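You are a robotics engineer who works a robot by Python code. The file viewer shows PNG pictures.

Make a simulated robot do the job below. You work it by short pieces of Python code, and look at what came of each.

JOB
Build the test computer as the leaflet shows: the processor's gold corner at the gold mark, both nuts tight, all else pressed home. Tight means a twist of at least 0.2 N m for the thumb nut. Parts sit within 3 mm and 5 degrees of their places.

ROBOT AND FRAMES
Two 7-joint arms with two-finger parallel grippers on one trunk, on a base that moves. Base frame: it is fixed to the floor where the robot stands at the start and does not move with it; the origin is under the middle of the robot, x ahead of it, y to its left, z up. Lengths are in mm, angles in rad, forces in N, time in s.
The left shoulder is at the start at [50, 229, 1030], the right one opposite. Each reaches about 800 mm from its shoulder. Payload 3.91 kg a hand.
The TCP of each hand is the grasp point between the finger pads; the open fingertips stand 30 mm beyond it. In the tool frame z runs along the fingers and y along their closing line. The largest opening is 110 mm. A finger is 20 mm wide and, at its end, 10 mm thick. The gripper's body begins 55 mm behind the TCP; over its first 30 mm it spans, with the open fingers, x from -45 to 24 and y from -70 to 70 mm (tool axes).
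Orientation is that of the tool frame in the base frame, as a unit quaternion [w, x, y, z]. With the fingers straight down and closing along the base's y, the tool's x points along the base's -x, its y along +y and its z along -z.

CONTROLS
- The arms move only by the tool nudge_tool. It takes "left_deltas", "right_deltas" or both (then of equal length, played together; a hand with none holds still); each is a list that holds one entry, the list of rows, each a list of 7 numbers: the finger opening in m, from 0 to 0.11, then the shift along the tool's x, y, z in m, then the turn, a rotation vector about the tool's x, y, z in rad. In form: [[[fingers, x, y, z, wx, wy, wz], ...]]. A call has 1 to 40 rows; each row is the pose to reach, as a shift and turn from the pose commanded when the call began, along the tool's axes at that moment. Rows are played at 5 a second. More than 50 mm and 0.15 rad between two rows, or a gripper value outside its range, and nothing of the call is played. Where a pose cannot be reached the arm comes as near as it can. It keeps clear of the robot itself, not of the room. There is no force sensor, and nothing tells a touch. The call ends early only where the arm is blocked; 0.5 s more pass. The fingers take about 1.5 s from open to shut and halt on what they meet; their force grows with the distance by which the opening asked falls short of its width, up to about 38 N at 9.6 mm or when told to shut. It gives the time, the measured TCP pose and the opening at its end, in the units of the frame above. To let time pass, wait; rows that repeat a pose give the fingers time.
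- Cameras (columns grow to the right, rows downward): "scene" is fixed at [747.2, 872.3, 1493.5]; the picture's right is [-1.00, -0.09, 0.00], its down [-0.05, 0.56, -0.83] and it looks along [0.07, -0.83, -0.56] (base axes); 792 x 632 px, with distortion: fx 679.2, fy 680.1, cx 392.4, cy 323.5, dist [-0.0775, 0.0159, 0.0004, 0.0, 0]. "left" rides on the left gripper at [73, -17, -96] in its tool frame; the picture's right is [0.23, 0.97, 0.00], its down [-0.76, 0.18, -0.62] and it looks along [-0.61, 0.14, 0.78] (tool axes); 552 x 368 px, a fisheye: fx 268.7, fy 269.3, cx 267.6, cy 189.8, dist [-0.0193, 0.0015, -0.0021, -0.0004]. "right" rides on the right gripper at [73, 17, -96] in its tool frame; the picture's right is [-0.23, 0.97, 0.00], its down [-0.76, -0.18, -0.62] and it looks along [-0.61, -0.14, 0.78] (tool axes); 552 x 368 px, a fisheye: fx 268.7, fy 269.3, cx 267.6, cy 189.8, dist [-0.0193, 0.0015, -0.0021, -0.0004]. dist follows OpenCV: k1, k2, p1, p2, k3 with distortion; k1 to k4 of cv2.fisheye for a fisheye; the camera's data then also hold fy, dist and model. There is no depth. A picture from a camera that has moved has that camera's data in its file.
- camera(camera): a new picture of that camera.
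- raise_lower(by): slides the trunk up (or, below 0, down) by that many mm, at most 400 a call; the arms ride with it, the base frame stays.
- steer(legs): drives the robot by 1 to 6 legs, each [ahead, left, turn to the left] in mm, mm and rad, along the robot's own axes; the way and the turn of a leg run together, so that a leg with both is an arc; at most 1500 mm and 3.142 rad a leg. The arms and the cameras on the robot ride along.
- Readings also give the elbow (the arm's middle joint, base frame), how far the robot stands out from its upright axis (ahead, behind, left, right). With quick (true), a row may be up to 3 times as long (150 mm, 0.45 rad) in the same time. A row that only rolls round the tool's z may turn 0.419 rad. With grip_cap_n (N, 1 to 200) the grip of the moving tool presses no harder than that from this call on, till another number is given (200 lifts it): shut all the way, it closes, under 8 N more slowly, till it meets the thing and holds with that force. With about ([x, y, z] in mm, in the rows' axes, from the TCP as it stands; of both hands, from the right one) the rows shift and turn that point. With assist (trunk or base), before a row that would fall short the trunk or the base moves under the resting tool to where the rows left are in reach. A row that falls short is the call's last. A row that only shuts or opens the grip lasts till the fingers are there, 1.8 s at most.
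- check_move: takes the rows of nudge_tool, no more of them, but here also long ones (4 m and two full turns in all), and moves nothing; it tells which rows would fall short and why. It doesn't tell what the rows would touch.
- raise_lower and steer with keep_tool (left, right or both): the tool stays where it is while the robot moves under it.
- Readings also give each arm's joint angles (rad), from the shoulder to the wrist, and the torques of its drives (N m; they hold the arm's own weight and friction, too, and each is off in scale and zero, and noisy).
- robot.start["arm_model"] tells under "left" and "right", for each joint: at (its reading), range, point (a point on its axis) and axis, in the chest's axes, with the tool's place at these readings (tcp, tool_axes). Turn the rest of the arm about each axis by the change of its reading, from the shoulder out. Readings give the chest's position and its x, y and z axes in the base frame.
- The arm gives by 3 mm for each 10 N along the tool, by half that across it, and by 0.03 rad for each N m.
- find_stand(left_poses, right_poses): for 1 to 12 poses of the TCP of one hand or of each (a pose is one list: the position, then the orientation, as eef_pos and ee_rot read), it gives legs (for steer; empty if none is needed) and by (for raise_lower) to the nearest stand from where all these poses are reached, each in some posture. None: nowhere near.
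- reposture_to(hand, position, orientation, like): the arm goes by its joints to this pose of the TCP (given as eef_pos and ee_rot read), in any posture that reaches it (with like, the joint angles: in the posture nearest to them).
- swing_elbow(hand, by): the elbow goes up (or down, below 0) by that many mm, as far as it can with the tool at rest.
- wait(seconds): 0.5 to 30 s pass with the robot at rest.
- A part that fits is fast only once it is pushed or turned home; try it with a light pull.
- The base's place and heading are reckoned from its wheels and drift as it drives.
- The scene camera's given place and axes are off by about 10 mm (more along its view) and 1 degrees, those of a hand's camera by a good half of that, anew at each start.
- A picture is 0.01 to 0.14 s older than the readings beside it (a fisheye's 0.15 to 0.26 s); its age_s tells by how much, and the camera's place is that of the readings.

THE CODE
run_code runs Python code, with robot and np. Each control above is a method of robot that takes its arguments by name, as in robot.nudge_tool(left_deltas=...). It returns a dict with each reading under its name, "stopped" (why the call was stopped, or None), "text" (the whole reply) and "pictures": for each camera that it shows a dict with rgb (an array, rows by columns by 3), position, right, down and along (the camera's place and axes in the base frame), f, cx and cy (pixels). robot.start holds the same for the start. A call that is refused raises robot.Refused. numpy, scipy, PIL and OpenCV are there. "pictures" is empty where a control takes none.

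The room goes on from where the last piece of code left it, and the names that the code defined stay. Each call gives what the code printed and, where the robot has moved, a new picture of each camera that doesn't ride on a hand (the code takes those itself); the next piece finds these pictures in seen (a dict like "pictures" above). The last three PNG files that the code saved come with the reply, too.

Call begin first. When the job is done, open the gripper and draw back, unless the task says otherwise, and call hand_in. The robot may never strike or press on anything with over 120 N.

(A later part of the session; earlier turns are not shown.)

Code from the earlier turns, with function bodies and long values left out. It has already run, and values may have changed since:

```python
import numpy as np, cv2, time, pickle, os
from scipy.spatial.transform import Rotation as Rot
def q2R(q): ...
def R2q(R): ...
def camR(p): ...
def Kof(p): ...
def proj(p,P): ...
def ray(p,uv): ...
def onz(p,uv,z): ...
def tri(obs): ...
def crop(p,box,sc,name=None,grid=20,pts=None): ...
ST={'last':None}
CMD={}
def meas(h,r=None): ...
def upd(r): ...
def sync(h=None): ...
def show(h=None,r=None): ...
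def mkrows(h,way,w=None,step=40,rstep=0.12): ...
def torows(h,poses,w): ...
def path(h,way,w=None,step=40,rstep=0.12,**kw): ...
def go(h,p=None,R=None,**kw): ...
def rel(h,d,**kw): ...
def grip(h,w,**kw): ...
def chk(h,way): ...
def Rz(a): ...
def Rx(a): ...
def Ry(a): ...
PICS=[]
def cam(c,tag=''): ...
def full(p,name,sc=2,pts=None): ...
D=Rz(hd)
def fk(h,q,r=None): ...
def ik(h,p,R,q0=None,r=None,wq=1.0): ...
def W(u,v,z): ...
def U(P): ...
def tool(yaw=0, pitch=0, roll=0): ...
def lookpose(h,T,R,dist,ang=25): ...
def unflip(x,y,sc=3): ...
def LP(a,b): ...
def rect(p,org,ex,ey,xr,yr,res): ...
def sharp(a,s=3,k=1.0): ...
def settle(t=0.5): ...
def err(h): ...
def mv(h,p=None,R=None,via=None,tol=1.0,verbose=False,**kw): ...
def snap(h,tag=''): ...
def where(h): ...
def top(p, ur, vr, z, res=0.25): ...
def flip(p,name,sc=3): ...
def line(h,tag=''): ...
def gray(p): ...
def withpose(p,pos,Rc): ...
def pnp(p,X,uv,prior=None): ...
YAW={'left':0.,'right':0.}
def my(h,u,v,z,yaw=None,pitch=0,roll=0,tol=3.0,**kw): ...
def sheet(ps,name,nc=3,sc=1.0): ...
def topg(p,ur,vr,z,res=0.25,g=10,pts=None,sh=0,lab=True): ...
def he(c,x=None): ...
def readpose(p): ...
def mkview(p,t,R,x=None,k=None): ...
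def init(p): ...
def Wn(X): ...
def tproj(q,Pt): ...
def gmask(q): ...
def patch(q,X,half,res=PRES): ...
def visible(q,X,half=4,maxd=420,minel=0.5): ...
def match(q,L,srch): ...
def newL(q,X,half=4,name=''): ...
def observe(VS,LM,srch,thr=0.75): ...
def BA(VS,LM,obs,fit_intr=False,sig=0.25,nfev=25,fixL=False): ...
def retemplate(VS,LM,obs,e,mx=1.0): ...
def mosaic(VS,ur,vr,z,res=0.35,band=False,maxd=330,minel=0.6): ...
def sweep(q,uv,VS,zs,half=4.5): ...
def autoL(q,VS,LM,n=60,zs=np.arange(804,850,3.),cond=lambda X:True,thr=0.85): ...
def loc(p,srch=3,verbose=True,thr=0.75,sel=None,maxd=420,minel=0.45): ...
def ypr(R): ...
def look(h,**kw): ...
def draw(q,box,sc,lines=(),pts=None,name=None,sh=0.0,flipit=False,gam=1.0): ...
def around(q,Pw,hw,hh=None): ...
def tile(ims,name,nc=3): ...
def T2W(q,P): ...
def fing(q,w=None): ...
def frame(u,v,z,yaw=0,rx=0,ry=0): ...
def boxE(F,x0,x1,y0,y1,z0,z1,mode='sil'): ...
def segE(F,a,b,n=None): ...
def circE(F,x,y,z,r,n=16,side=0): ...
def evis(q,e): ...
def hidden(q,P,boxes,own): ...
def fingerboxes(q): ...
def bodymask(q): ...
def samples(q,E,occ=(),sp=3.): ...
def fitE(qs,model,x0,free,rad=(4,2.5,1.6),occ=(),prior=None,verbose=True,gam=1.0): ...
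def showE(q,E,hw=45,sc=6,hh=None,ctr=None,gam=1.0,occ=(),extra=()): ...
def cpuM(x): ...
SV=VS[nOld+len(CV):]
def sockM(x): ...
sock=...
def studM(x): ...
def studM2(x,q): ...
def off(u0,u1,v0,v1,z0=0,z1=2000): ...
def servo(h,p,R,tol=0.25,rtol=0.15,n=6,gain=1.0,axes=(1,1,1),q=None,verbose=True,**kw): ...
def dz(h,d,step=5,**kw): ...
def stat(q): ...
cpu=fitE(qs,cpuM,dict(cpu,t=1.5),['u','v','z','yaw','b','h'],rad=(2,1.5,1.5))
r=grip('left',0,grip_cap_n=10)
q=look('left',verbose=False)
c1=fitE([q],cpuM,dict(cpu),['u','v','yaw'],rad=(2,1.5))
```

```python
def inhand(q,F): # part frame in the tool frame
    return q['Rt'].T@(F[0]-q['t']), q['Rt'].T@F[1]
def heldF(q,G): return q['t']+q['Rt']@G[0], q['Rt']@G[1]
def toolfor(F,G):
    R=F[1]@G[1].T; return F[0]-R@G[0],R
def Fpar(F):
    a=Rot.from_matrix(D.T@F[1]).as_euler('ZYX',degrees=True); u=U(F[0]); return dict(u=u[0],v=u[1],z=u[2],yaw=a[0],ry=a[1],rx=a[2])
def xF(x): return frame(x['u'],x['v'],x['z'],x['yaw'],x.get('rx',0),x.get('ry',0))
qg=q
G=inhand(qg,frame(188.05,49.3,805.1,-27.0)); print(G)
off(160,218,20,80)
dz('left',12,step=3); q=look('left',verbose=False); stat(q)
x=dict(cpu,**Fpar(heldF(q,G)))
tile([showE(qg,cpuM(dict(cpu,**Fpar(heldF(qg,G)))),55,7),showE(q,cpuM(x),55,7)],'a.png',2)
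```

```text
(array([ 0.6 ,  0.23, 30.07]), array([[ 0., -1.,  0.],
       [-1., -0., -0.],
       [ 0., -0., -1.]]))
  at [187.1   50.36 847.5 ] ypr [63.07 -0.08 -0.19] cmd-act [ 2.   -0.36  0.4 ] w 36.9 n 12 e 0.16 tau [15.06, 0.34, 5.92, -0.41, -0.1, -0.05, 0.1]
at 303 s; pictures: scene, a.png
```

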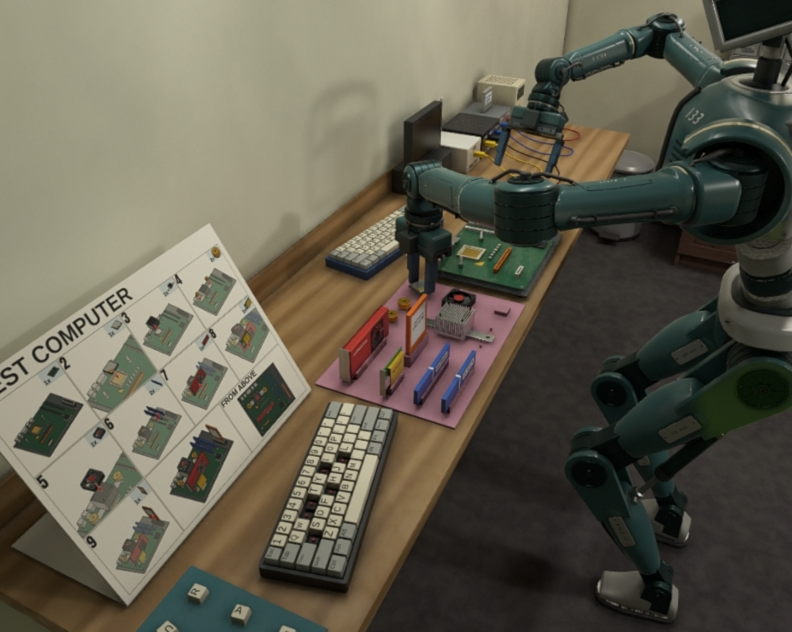

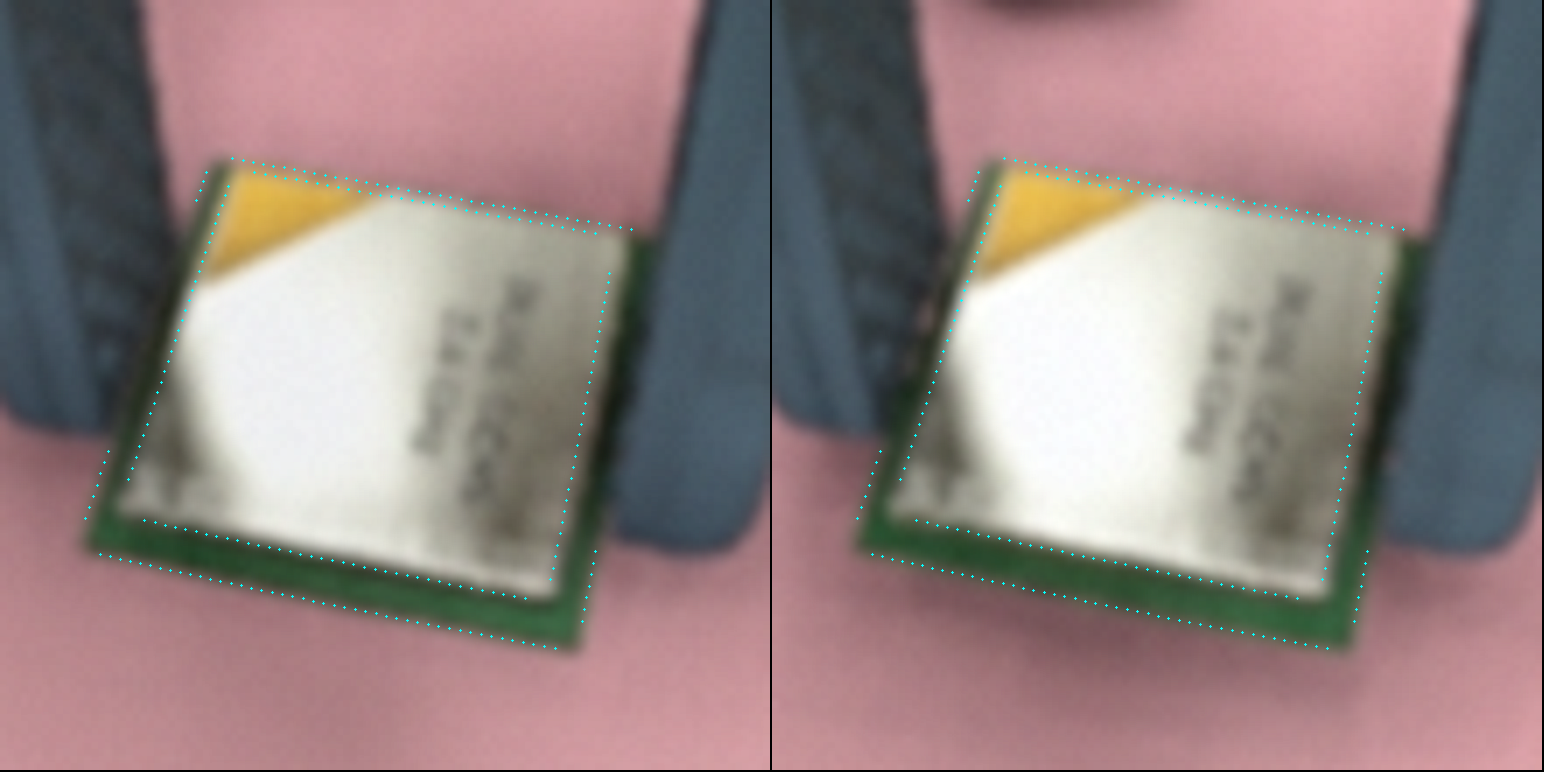

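```python
G=(np.array([0.65,0.0,30.07]),G[1])
dz('left',55,step=10)
pT,RT=toolfor(frame(sock['u'],sock['v'],825+6,0.25),G); print(U(pT),ypr(RT))
my('left',U(pT)[0],U(pT)[1],902,90.25,step=15,rstep=0.05)
go('left',pT+[0,0,4],RT,step=8)
q=servo('left',pT,RT,tol=0.45,rtol=0.35,gain=0.8,n=4); stat(q)
x=dict(cpu,**Fpar(heldF(q,G))); print(x)
tile([showE(q,cpuM(x),80,7),showE(q,sockM(sock),80,7)],'a.png',2)
```

```text
[ 145.63 -110.64  861.07] [90.26 -0.12 -0.15]
  servo 0 n 59 e 0.12 err [ 0.03  1.34 -3.66] rot [-0.34 -0.13  0.03]
  servo 1 n 56 e 0.15 err [-0.39 -0.27 -0.86] rot [0.16 0.1  0.02]
  servo 2 n 56 e 0.13 err [-0.32 -0.22  0.21] rot [0.17 0.11 0.03]
  at [ 145.95 -110.41  860.86] ypr [90.23 -0.29 -0.26] cmd-act [-0.61  0.64  0.59] w 0.0 n 56 e 0.13 tau [15.61, 0.35, 6.2, -0.2, -0.1, -0.06, 0.05]
{'u': np.float64(146.0872810009061), 'v': np.float64(-111.21581086519961), 'z': np.float64(830.7952535233906), 'yaw': np.float64(0.21867992120556154), 'a': np.float64(18.620921307664627), 'b': np.float64(15.803173160167812), 't': 1.5, 'h': np.float64(3.904841971607664), 'ry': np.float64(-0.10830549666608941), 'rx': np.float64(-0.17318343589775875)}
at 312 s; pictures: scene
```

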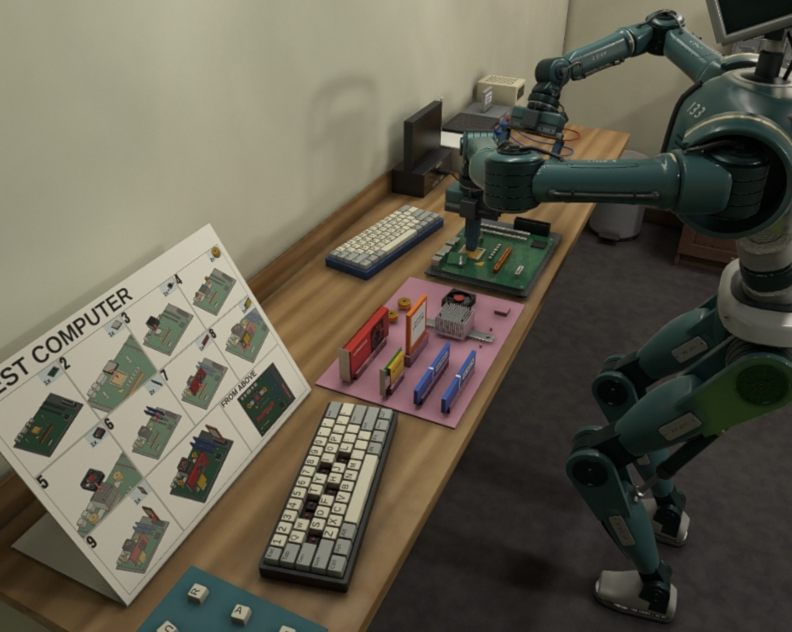

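```python
print([(p['id'],p.get('w')) for p in PICS[-6:]])
flip(q,'l1.png',2)
qr=look('right'); flip(qr,'r1.png',2)
S=cam('scene'); crop(S,(380,200,580,350),6,'s1.png')
```

```text
[(116, 49.5), (117, 36.9), (118, 36.9), (119, 0.0), (120, 0.0), (121, 0.0)]
loc right 122 n 39 e 0.24 uvz [ 108.36 -329.57  959.88] ypr [79.88 29.76 -0.1 ] vs read [-0.51  0.33 -0.39]
at 313 s; pictures: scene, l1.png, r1.png, s1.png
```

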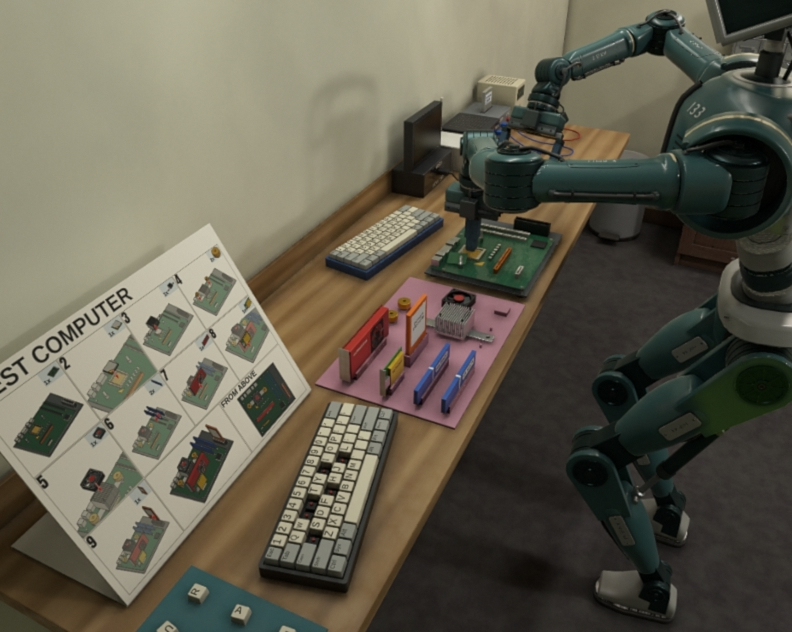

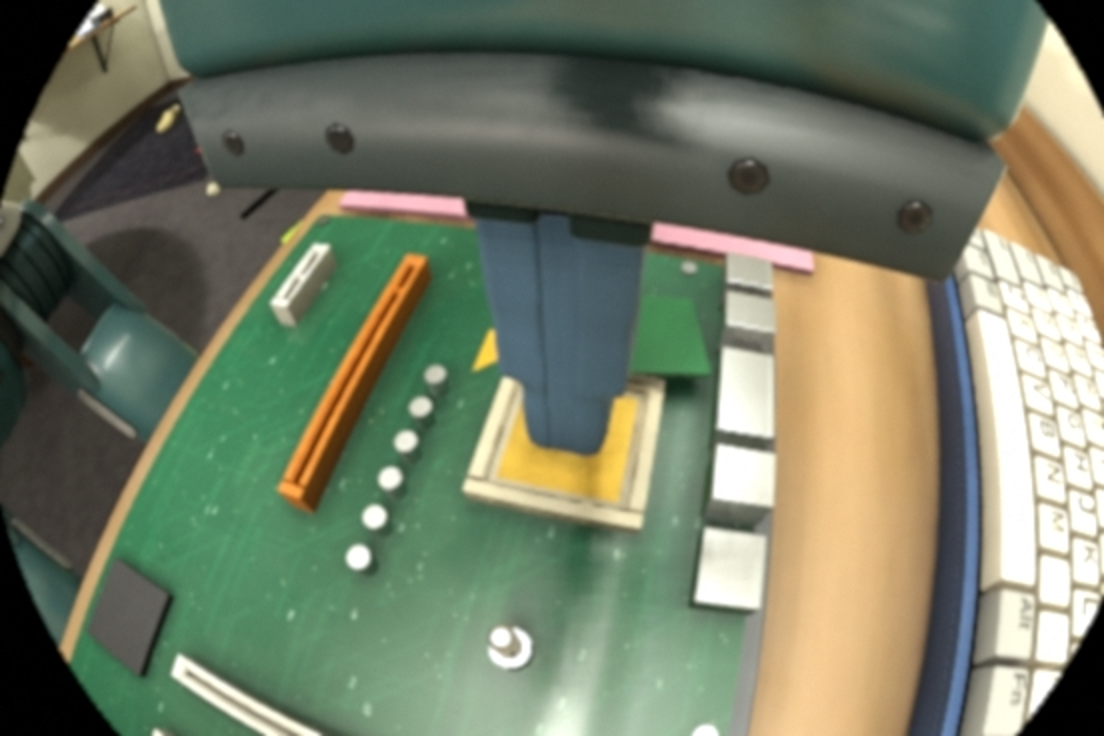

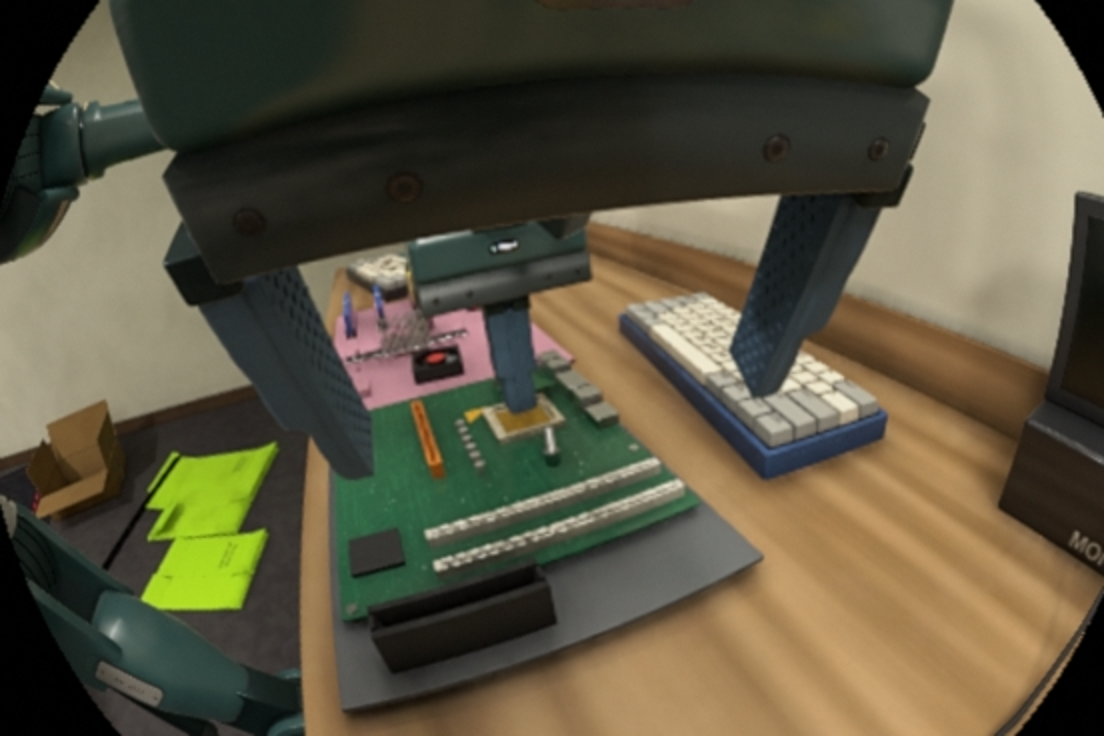

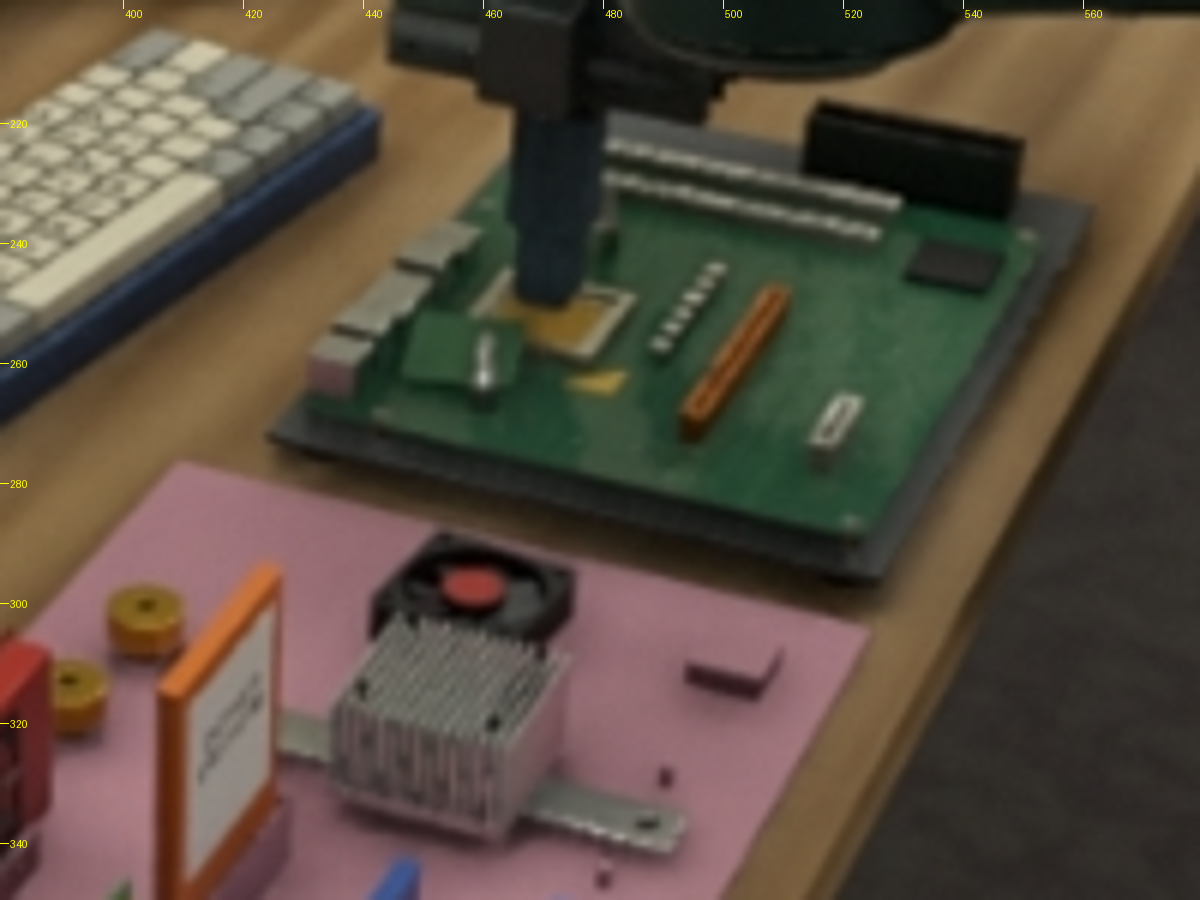

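```python
NP=[0]
def nm(): NP[0]+=1; return 'p%03d.png'%NP[0]
dz('left',35,step=10); grip('left',110,grip_cap_n=200)
DV=[]
for u,v,z,yaw,pi in [(160,-70,895,90,0),(160,-70,895,0,0),(125,-70,895,0,25),(160,-70,895,180,0),(160,-70,895,260,0)]:
    my('left',u,v,z,yaw,pi); DV.append(look('left'))
tile([draw(q,around(q,W(160,-70,823),65),5,flipit=True,sh=0.5) for q in DV],nm())
```

```text
loc left 124 n 54 e 0.15 uvz [161.57 -71.27 895.87] ypr [89.68  0.12 -0.02] vs read [ 0.9   0.14 -0.11]
loc left 125 n 46 e 0.18 uvz [159.83 -70.67 894.19] ypr [ 0.11 -0.42  0.12] vs read [ 0.37 -0.14 -0.51]
loc left 126 n 38 e 0.20 uvz [125.5  -69.87 894.97] ypr [ 0.29 24.71 -0.06] vs read [ 0.39 -0.04 -0.61]
loc left 127 n 52 e 0.27 uvz [158.17 -69.87 895.26] ypr [-179.97   -0.23    0.17] vs read [-0.18  0.17 -0.06]
loc left 128 n 49 e 0.22 uvz [159.29 -70.12 895.65] ypr [-100.04   -0.3    -0.01] vs read [ 0.01 -1.07  1.01]
at 336 s; pictures: scene, p001.png
```

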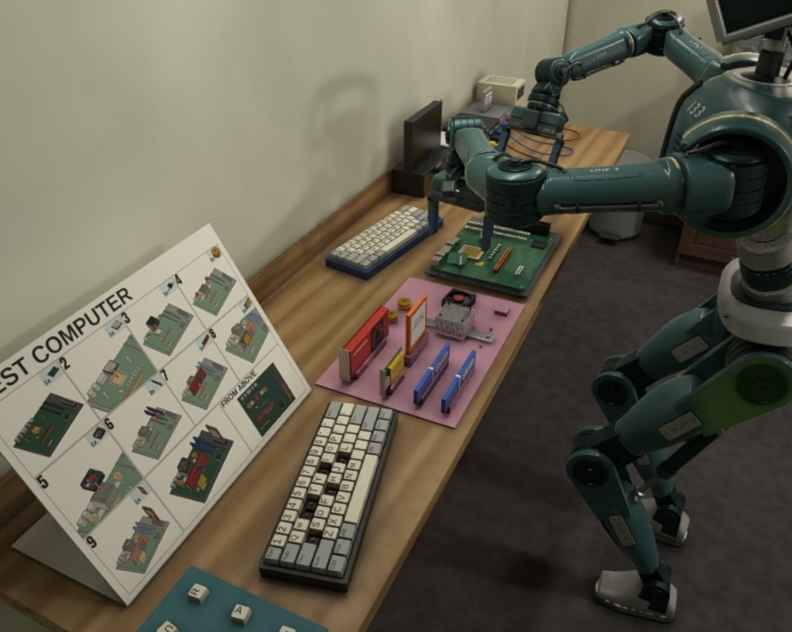

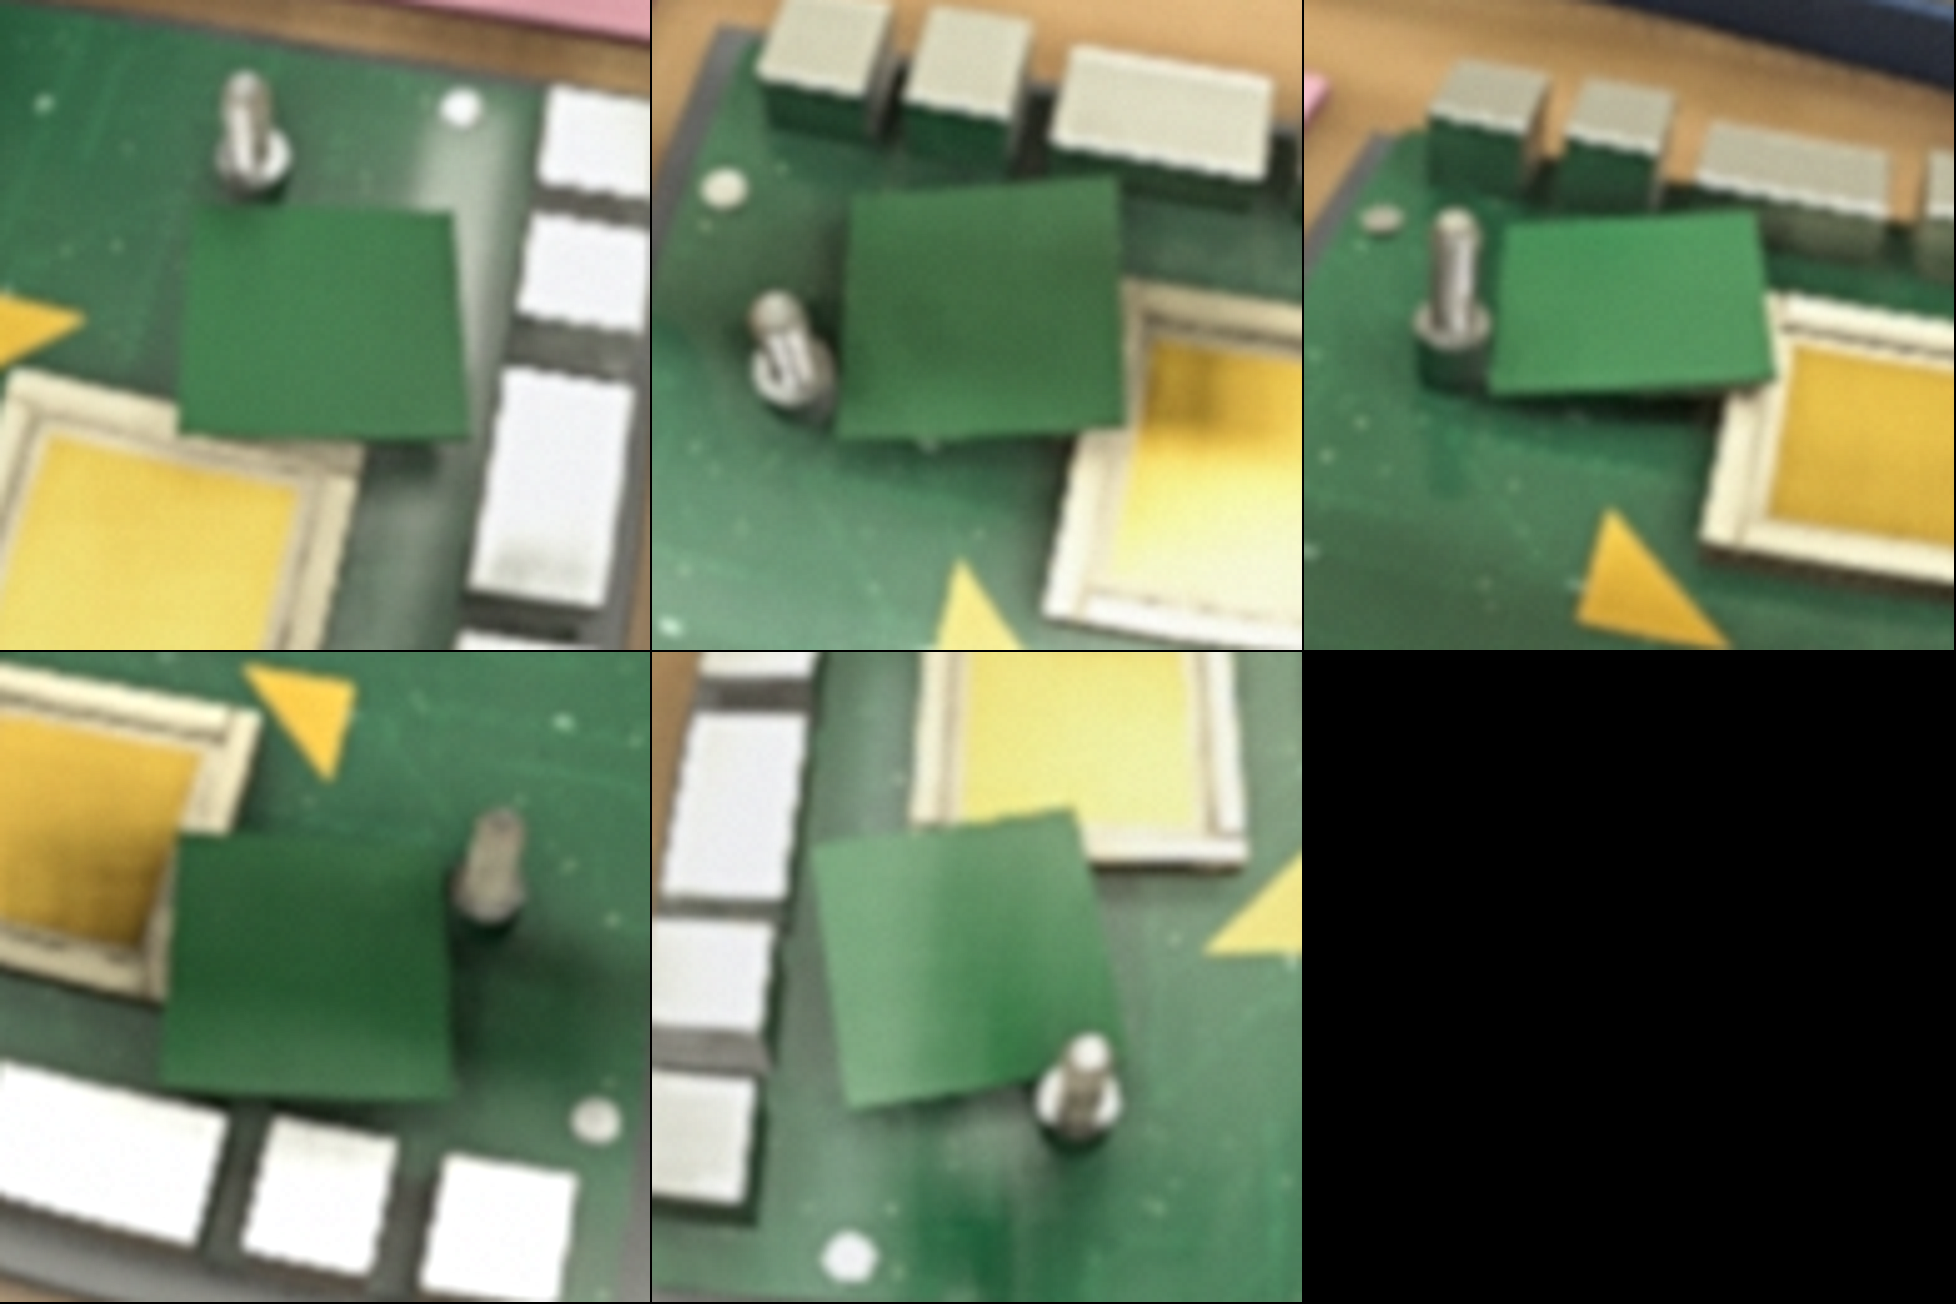

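```python
def pick(q,Pw,hw,sc,x,y,hh=None):
    b=around(q,Pw,hw,hh); return (b[2]-1-((x+.5)/sc-.5), b[3]-1-((y+.5)/sc-.5))
C0=W(160,-70,823)
cs=[[(0,192,205),(1,838-652,437),(2,1490-1304,390)],[(0,452,213),(1,852-652,197),(2,1505-1304,228),(3,455,1100-652),(4,853-652,1106-652)],[(0,470,437),(1,1120-652,177),(2,1753-1304,212),(3,160,1085-652),(4,813-652,850-652)],[(0,178,430),(1,1125-652,423),(2,1773-1304,378),(3,180,835-652),(4,1075-652,808-652)]]
cor=[]
for c in cs:
    X,er=tri([(DV[i],pick(DV[i],C0,65,5,x,y)) for i,x,y in c]); print(U(X),er); cor.append(U(X))
cor=np.array(cor); print(cor.mean(0))
def flipM(x):
    F=xF(x); a=18.7
    return boxE(F,-a,a,-a,a,-1.3,0)
f1=fitE(DV,flipM,dict(u=cor.mean(0)[0],v=cor.mean(0)[1],z=cor.mean(0)[2],yaw=14,rx=-8,ry=0),['u','v','z','yaw','rx','ry'],rad=(3,2,1.5))
def portM(x):
    F=frame(0,0,0,0.25); return boxE(F,x['u0'],x['u1'],x['v0'],x['v1'],x['z']-0.01,x['z'],'top')
ports=[]
for v0,v1,z in [(-45,-30,834),(-66,-50,834),(-102,-72,832)]:
    ports.append(fitE([SV[i] for i in (0,2,3,4,8,16,21)],portM,dict(u0=185,u1=201,v0=v0,v1=v1,z=z),['u0','u1','v0','v1','z'],rad=(4,3,2)))
tile([showE(q,flipM(f1)+sum([portM(p) for p in ports],[]),65,5,ctr=C0) for q in DV],nm())
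```

```text
[138.62 -56.95 824.9 ] [0.14, 0.21, 0.2]
[174.65 -48.97 823.19] [0.62, 0.34, 0.16, 0.76, 0.71]
[182.84 -85.07 828.85] [0.23, 0.92, 0.23, 0.16, 0.85]
[146.76 -92.3  829.61] [0.26, 0.32, 0.24, 0.47, 0.44]
[160.72 -70.82 826.64]
fit n 305 med 0.21 u=160.74(0.07) v=-70.85(0.06) z=827.33(0.11) yaw=11.79(0.26) rx=-8.20(0.51) ry=2.24(0.32)
fit n 101 med 0.13 u0=185.37(0.11) u1=202.39(0.16) v0=-48.94(0.10) v1=-29.23(0.27) z=833.97(0.19)
fit n 148 med 0.19 u0=185.36(0.10) u1=202.29(0.12) v0=-69.93(0.10) v1=-49.07(0.13) z=834.67(0.15)
fit n 175 med 0.26 u0=185.26(0.08) u1=202.28(0.10) v0=-105.28(0.90) v1=-70.94(0.14) z=830.95(0.15)
at 336 s; pictures: p002.png
```

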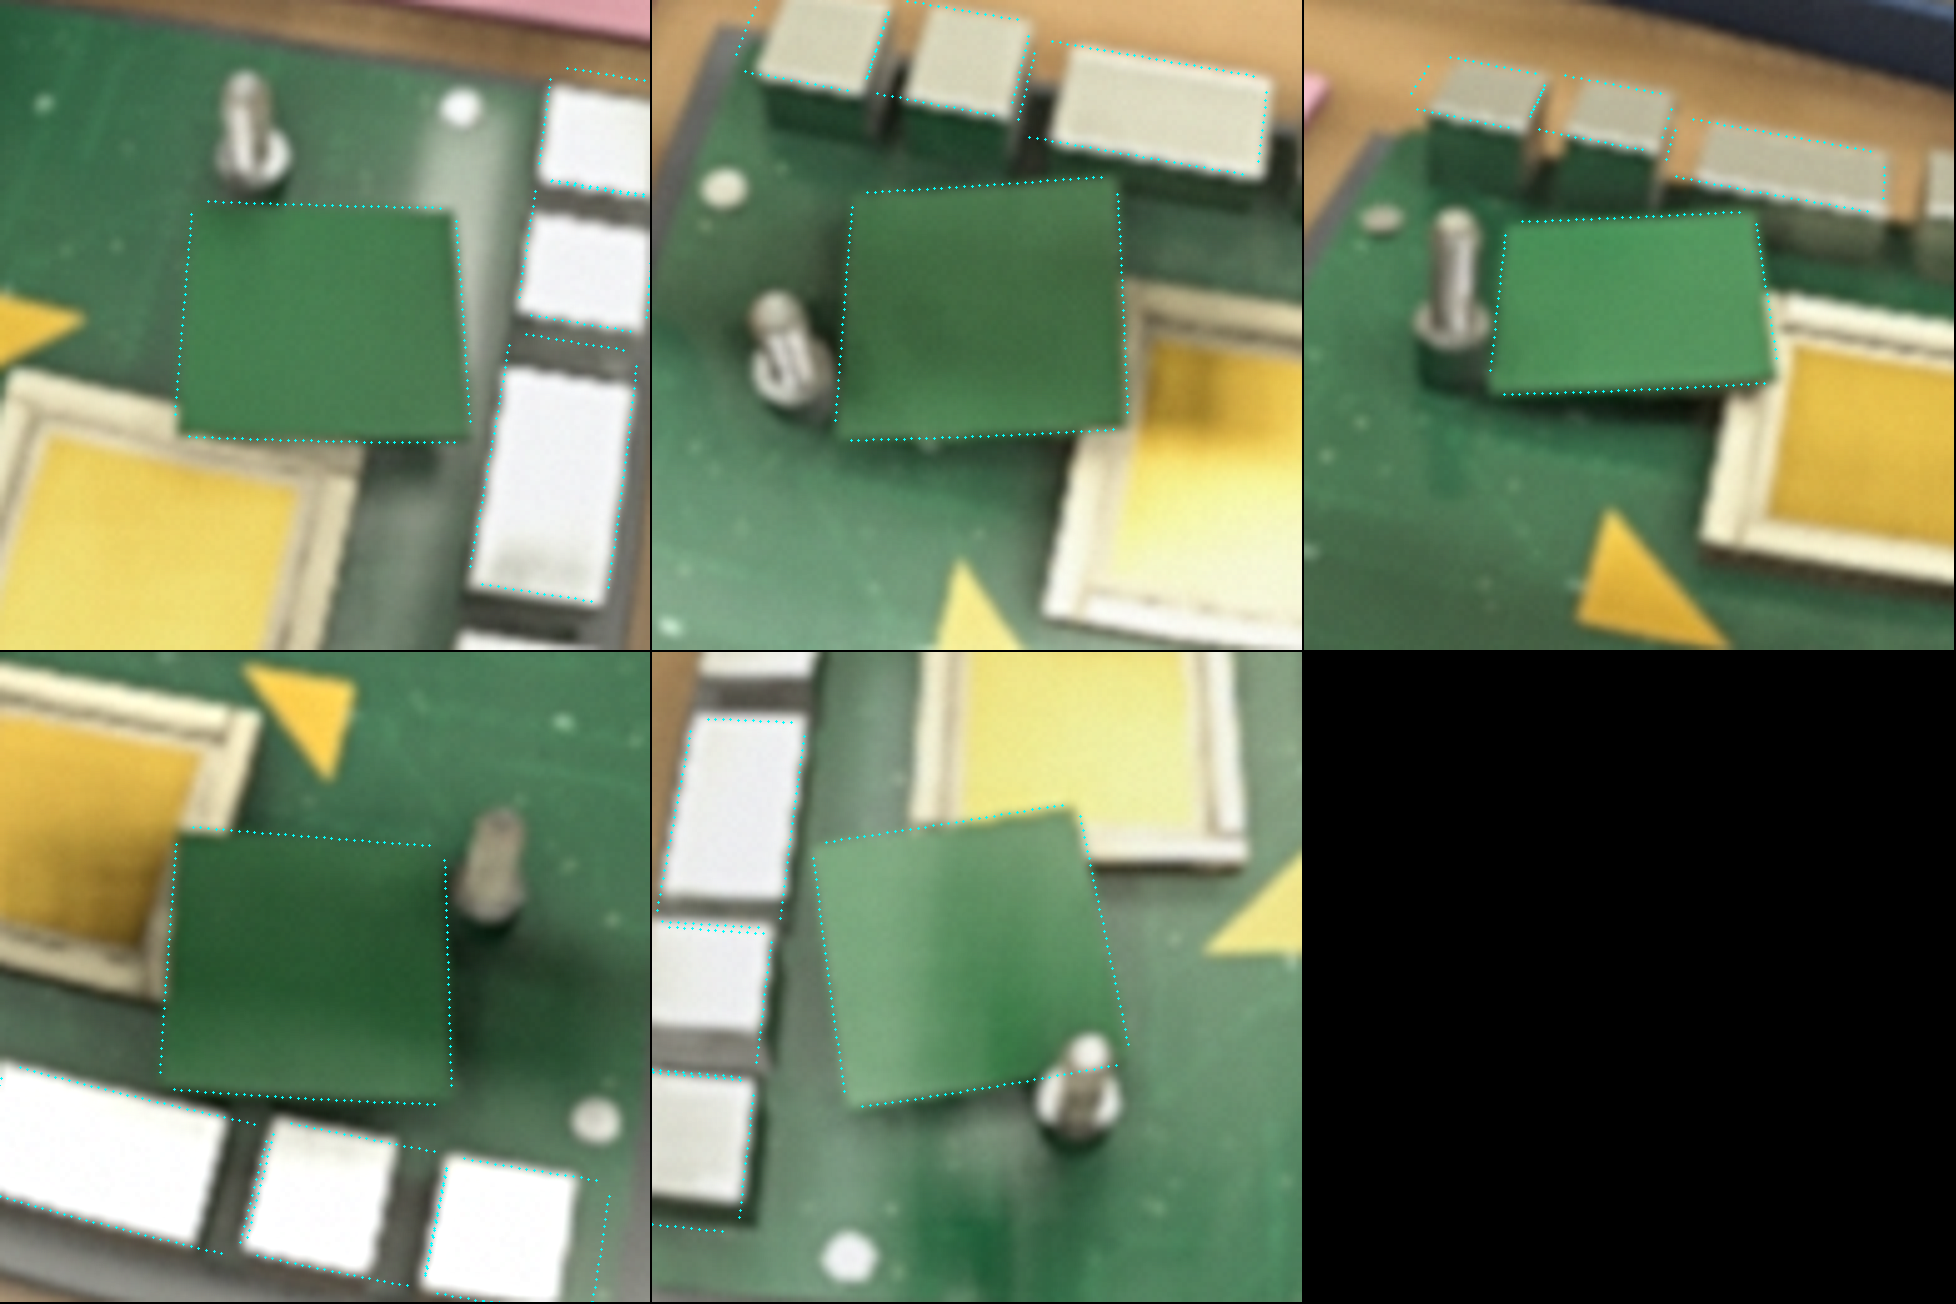

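```python
my('left',160,-70,930,180); my('left',160,-70,930,12)
def Rt_(z,x):
    z=D@np.array(z,float); x=D@np.array(x,float); z/=np.linalg.norm(z); x-=z*(x@z); x/=np.linalg.norm(x); return np.c_[x,np.cross(z,x),z]
H=np.array([150,-140,950.])
RL=Rt_((0,-1,0),(-1,0,0)); pL=W(*(H+[0,27,0]))
print('left',ik('left',pL,RL)); print(chk('left',[(pL,RL)]))
for x in ((0,0,1),(0,0,-1)):
    RR=Rt_((0,1,0),x); pR=W(*(H+[0,-28,0]))
    print('right',x,ik('right',pR,RR),ik('right',pR,RR,q0=[1.8,0.8,-1.7,1.8,-1.3,0.8,-0.4]))
where('right'); where('left')
```

```text
left (array([ 0.59,  0.51, -0.56,  1.48, -0.95,  1.14, -2.94]), 0.00915929266975675)
every row is in reach
right (0, 0, 1) (array([ 1.78,  0.39, -2.52,  1.84,  1.57,  0.89,  2.99]), 95.9951430183408) (array([ 0.81,  0.52, -0.99,  1.48, -0.7 ,  0.83, -1.5 ]), 0.012094963491800158)
right (0, 0, -1) (array([ 0.92,  0.58, -1.17,  1.48, -0.49,  0.77,  1.51]), 0.012208735351067394) (array([ 1.39,  0.59, -1.89,  1.48, -2.75, -0.75, -2.22]), 0.013475336835381714)
right uvz [ 108.87 -331.49  960.  ] err [1.13 1.49 0.  ] rerr [0.26 0.05 0.15] w 110.0 q [1.927, 0.929, -2.032, 1.92, -1.138, 0.888, 2.545] tau [10.49, -0.95, 4.09, -1.2, 0.14, -0.48, 0.08]
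left uvz [160.51 -69.52 930.1 ] err [-0.51 -0.48 -0.1 ] rerr [-0.14  0.08  0.09] w 110.1 q [1.534, 0.489, -1.55, 1.529, -1.604, 1.578, -1.892] tau [15.52, 0.51, 6.61, -0.04, -0.05, -0.11, 0.03]
at 345 s; pictures: scene
```

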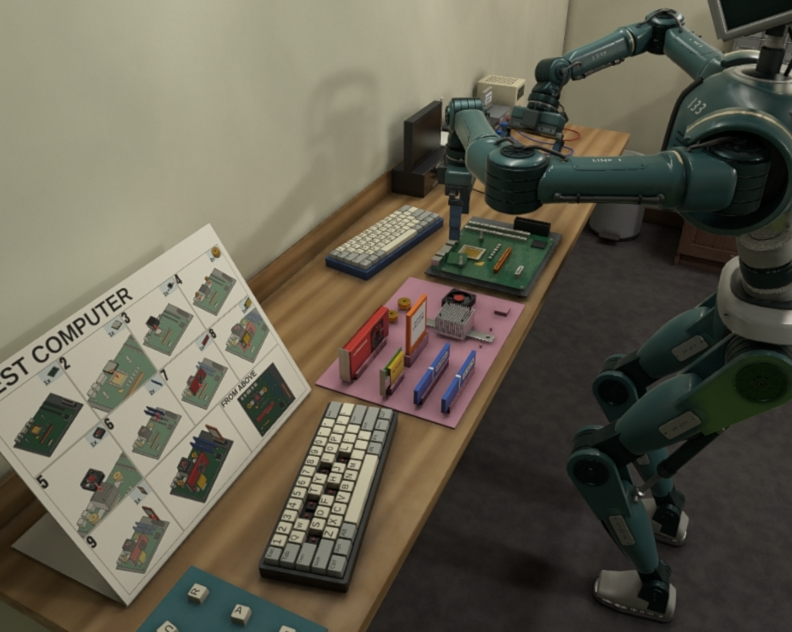

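```python
def elb(h): return U(ST['last'][h+'_elbow'])
def slew(h,p,R,n=6,minel=980,**kw):
    p0,R0=CMD[h]; rv=Rot.from_matrix(R0.T@R).as_rotvec()
    for i in range(1,n+1):
        r=go(h,p0+(p-p0)*i/n,R0@Rot.from_rotvec(rv*i/n).as_matrix(),**kw)
        e,er=err(h); print('  ',h,i,'elbow',elb(h),'q',r[h+'_joint angles'],'err %.1f %.2f'%(np.linalg.norm(e),np.degrees(np.linalg.norm(er))),'w',r[h+'_gripper_width'])
        if r.get('stopped') or np.linalg.norm(e)>12: return False
        if elb(h)[2]<minel:
            r=upd(robot.swing_elbow(hand=h,by=1060-elb(h)[2])); print('   swing',elb(h),r[h+'_joint angles'])
    return True
H=np.array([150,-140,960.])
RL=Rt_((0,-1,0),(1,0,0)); pL=W(*(H+[0,27,0])); RR=Rt_((0,1,0),(0,0,1)); pR=W(*(H+[0,-28,0]))
grip('left',37)
my('right',130,-320,1000,-280,0); my('right',130,-320,1000,-90,0); grip('right',52)
my('left',150,-100,960,180)
print(slew('left',pL,RL))
print(slew('right',pR+D@np.array([0,-60,0]),RR))
```

```text
left 1 elbow [ -18.92  193.33 1102.3 ] q [1.457, 0.548, -1.375, 1.606, -1.531, 1.478, 1.049] err 0.8 0.21 w 36.6
   left 2 elbow [ -37.49  224.76 1082.2 ] q [1.36, 0.651, -1.302, 1.644, -1.426, 1.286, 0.937] err 1.0 0.43 w 36.6
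   left 3 elbow [ -58.18  241.66 1051.9 ] q [1.216, 0.719, -1.194, 1.651, -1.292, 1.131, 0.778] err 1.5 0.21 w 36.6
   left 4 elbow [ -79.4   248.67 1024.2 ] q [1.049, 0.75, -1.073, 1.632, -1.107, 1.018, 0.565] err 1.0 0.37 w 36.6
   left 5 elbow [-98.28 242.91 982.2 ] q [0.871, 0.721, -0.937, 1.576, -0.902, 0.977, 0.328] err 1.1 0.42 w 36.6
   left 6 elbow [-113.12  221.26  945.3 ] q [0.712, 0.639, -0.801, 1.494, -0.716, 1.016, 0.101] err 1.4 0.29 w 36.6
   swing [ -72.48  258.24 1057.4 ] [1.271, 0.791, -1.672, 1.501, 0.094, 0.867, -0.431]
True
   right 1 elbow [ -46.03 -594.84 1178.7 ] q [1.784, 0.703, -1.703, 1.703, -1.264, 1.342, -0.6] err 2.4 0.17 w 51.9
   right 2 elbow [ -56.65 -610.04 1151.7 ] q [1.663, 0.775, -1.621, 1.71, -1.18, 1.173, -0.707] err 2.1 0.65 w 51.9
   right 3 elbow [ -68.55 -627.51 1113.8 ] q [1.501, 0.833, -1.522, 1.698, -1.044, 1.009, -0.88] err 1.6 0.42 w 51.9
   right 4 elbow [ -74.86 -628.02 1079.6 ] q [1.354, 0.848, -1.445, 1.669, -0.833, 0.881, -1.105] err 2.1 0.54 w 51.9
   right 5 elbow [ -81.9  -619.31 1035.8 ] q [1.133, 0.808, -1.286, 1.6, -0.63, 0.845, -1.367] err 2.3 0.52 w 51.9
   right 6 elbow [ -91.16 -599.6   981.7 ] q [0.925, 0.71, -1.124, 1.508, -0.452, 0.878, -1.613] err 2.1 0.57 w 51.9
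True
at 379 s; pictures: scene
```

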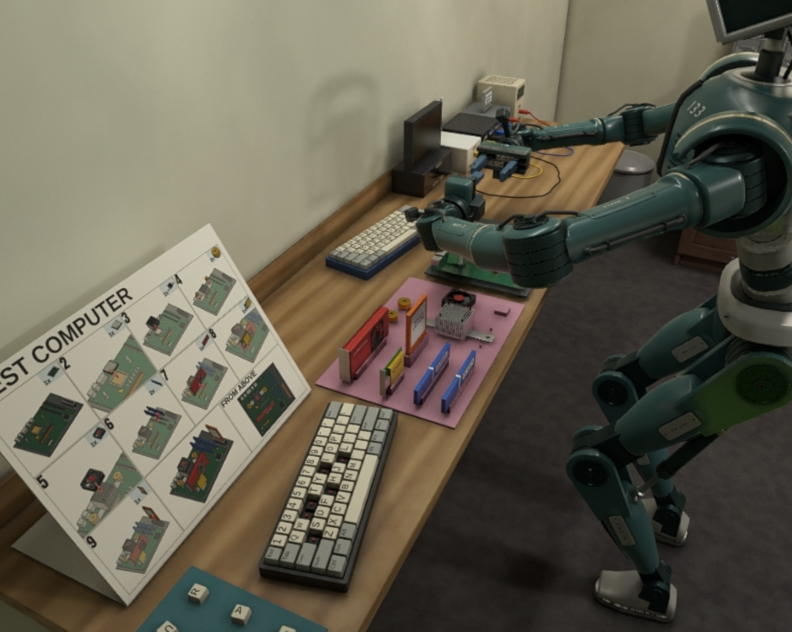

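```python
print(chk('right',[(pR+D@np.array([6,0,0]),RR)]))
go('right',pR+D@np.array([6,-15,0]),RR,step=10); qr=look('right'); ql=look('left',minel=0.25); where('right'); where('left')
go('right',pR+D@np.array([6,0,0]),RR,step=5); go('right',w=37); qr=look('right'); ql=look('left',minel=0.25); where('right'); where('left')
tile([draw(qr,(0,0,552,368),2,fing(ql),flipit=False),draw(ql,(0,0,552,368),2,fing(qr))],nm(),1)
```

```text
every row is in reach
loc right 129 n 20 e 0.17 uvz [ 157.05 -181.86  960.47] ypr [-93.8  -89.37  -4.07] vs read [ 0.54  0.12 -0.32]
loc left 130 n 28 e 0.25 uvz [ 148.99 -112.16  958.98] ypr [-179.96    0.12   90.12] vs read [-0.11  0.43 -0.48]
right uvz [ 156.65 -182.27  960.8 ] err [-0.65 -0.73 -0.8 ] rerr [ 0.65 -0.06 -0.29] w 51.9 q [0.951, 0.602, -1.154, 1.475, -0.497, 0.805, -1.581] tau [12.29, 0.98, 3.97, 1.97, 0.56, -0.06, 0.11]
left uvz [ 149.02 -112.2   959.6 ] err [ 0.98 -0.8   0.4 ] rerr [ 0.17 -0.05 -0.04] w 36.6 q [1.279, 0.796, -1.67, 1.508, 0.093, 0.864, -0.421] tau [14.1, 1.82, 6.41, 0.88, 0.57, 0.31, 0.08]
loc right 131 n 13 e 0.23 uvz [ 156.18 -167.55  959.36] ypr [-101.5   -89.4   -11.82] vs read [-0.59 -0.06 -0.84]
loc left 132 n 29 e 0.21 uvz [ 148.87 -112.26  958.87] ypr [-179.93    0.13   90.11] vs read [-0.22  0.33 -0.59]
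right uvz [ 156.02 -167.8   959.7 ] err [-0.02 -0.2   0.3 ] rerr [ 0.54 -0.08 -0.31] w 36.8 q [0.955, 0.571, -1.164, 1.473, -0.511, 0.777, -1.574] tau [12.26, 0.84, 4.12, 1.9, 0.54, -0.05, 0.07]
left uvz [ 149.02 -112.2   959.6 ] err [ 0.98 -0.8   0.4 ] rerr [ 0.17 -0.05 -0.04] w 36.6 q [1.279, 0.796, -1.67, 1.508, 0.093, 0.864, -0.421] tau [14.18, 1.63, 6.27, 0.97, 0.55, 0.34, 0.07]
at 384 s; pictures: scene, p003.png
```

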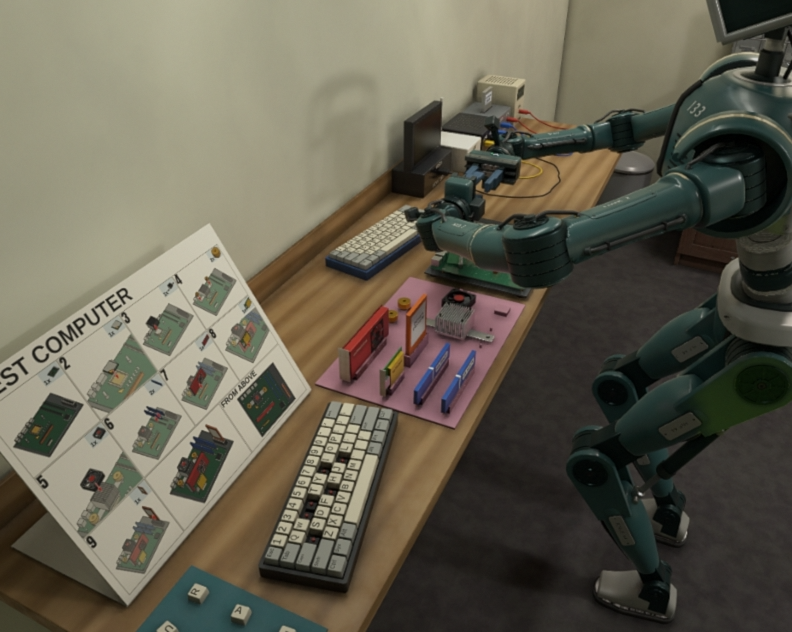

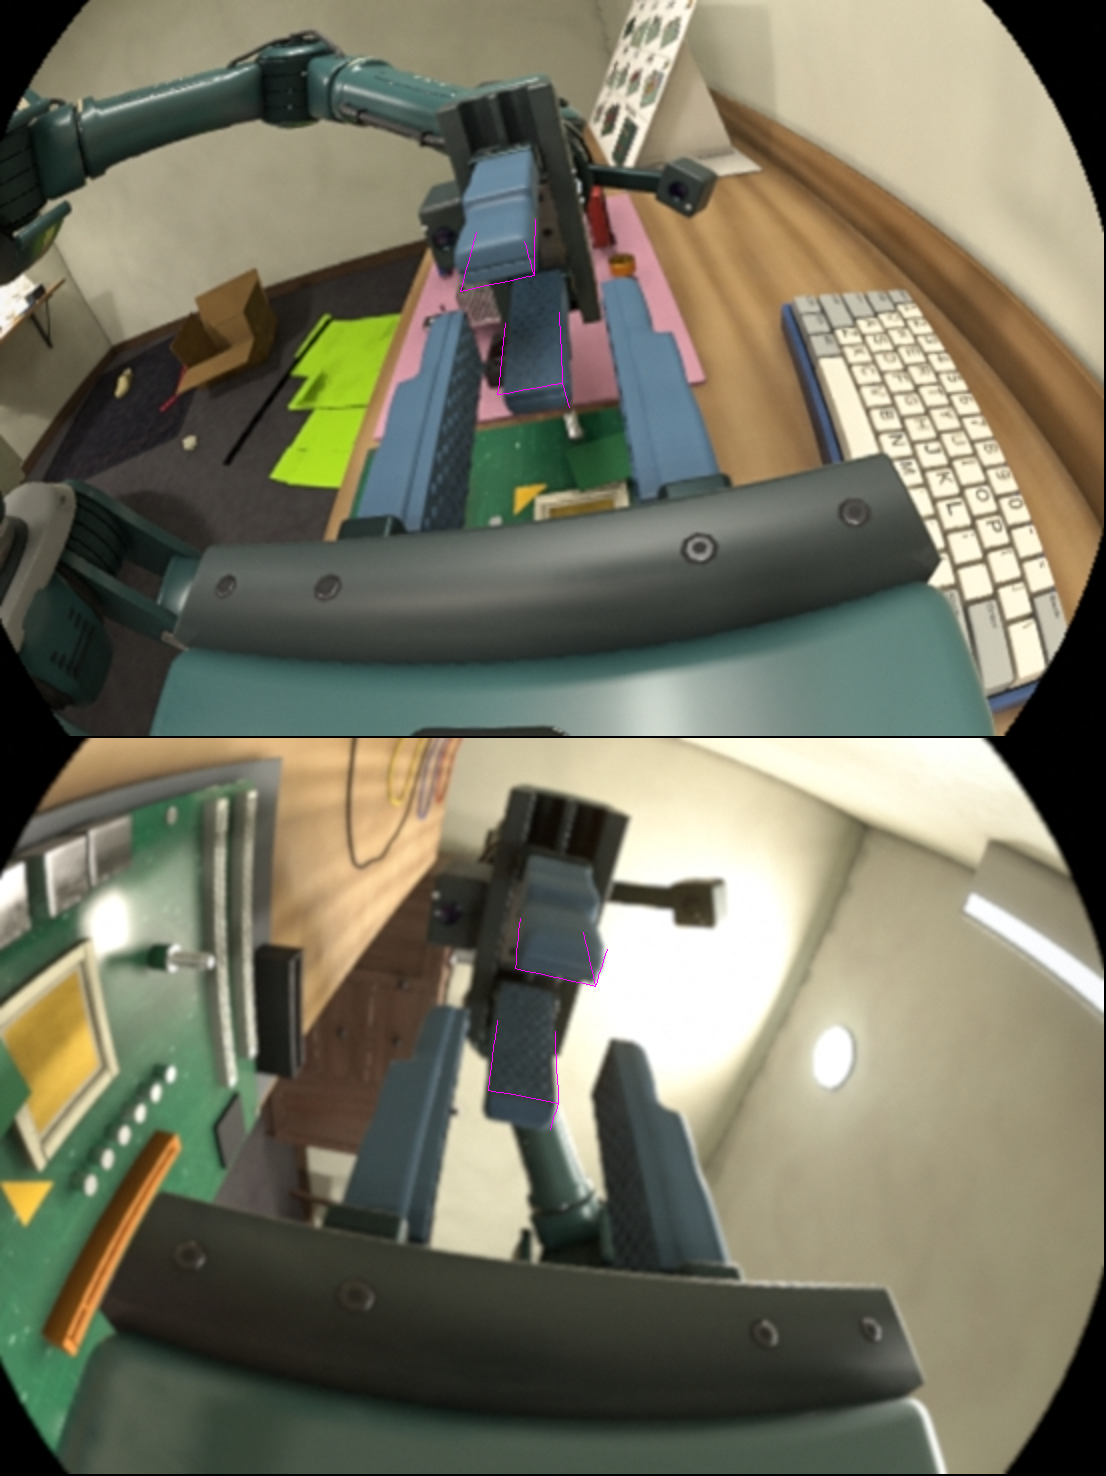

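```python
go('right',w=52); go('right',pR+D@np.array([0,-100,0]),RR,step=15)
print(slew('left',W(150,-100,960),tool(180),minel=1000)); YAW['left']=180
grip('left',44)
Fc=xF(f1); Ft=frame(f1['u'],f1['v'],0,f1['yaw'],-6.5,0)
Rp=np.c_[Ft[1][:,0],-Ft[1][:,1],-Ft[1][:,2]]
tipc=Fc[0]+Fc[1]@np.array([6.5,0,0]); tipc=tipc-Ft[1][:,2]*(tipc[2]-823.3)/Ft[1][2,2]
pp=tipc+30*Ft[1][:,2]; print(U(pp),ypr(Rp),np.linalg.det(Rp))
nrm=Ft[1][:,2]
go('left',pp+nrm*45,Rp,step=20); go('left',pp+nrm*28,Rp,step=10)
q=servo('left',pp+nrm*26,Rp,tol=0.5,rtol=0.35,gain=0.8,n=3); stat(q)
tile([showE(q,flipM(f1),80,6,extra=fing(q))],nm(),1)
```

```text
left 1 elbow [ -63.58  262.15 1104.4 ] q [1.497, 0.806, -1.836, 1.583, -0.099, 0.745, -0.192] err 1.5 0.32 w 36.6
   left 2 elbow [ -55.83  250.62 1158.2 ] q [1.749, 0.757, -2.04, 1.641, -0.29, 0.686, 0.077] err 2.2 0.32 w 36.6
   left 3 elbow [ -48.22  218.58 1215.8 ] q [1.981, 0.628, -2.255, 1.656, -0.398, 0.681, 0.29] err 1.3 0.39 w 36.6
   left 4 elbow [ -42.44  189.8  1240.1 ] q [2.046, 0.527, -2.253, 1.641, -0.688, 0.782, 0.611] err 1.9 0.35 w 36.6
   left 5 elbow [ -31.88  158.74 1254.5 ] q [2.08, 0.407, -2.246, 1.604, -0.876, 0.942, 0.831] err 1.8 0.43 w 36.6
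   left 6 elbow [ -19.48  123.24 1259.2 ] q [2.073, 0.29, -2.203, 1.541, -1.031, 1.162, 0.979] err 0.8 0.26 w 36.6
True
[166.49 -66.62 853.11] [-168.21   -0.      6.5 ] 0.9999999999999998
  servo 0 n 39 e 0.25 err [ 0.56  0.67 -1.63] rot [ 0.06 -0.05 -0.26]
  servo 1 n 39 e 0.29 err [0.78 0.57 0.44] rot [ 0.1  -0.04  0.23]
  servo 2 n 40 e 0.26 err [-0.19  0.24  0.32] rot [ 0.11 -0.02  0.22]
  at [166.08 -63.98 878.62] ypr [-168.43    0.04    6.6 ] cmd-act [0.84 1.45 1.36] w 43.8 n 40 e 0.26 tau [15.35, 0.21, 5.19, -1.91, -0.04, -0.17, 0.02]
at 397 s; pictures: scene, p004.png
```

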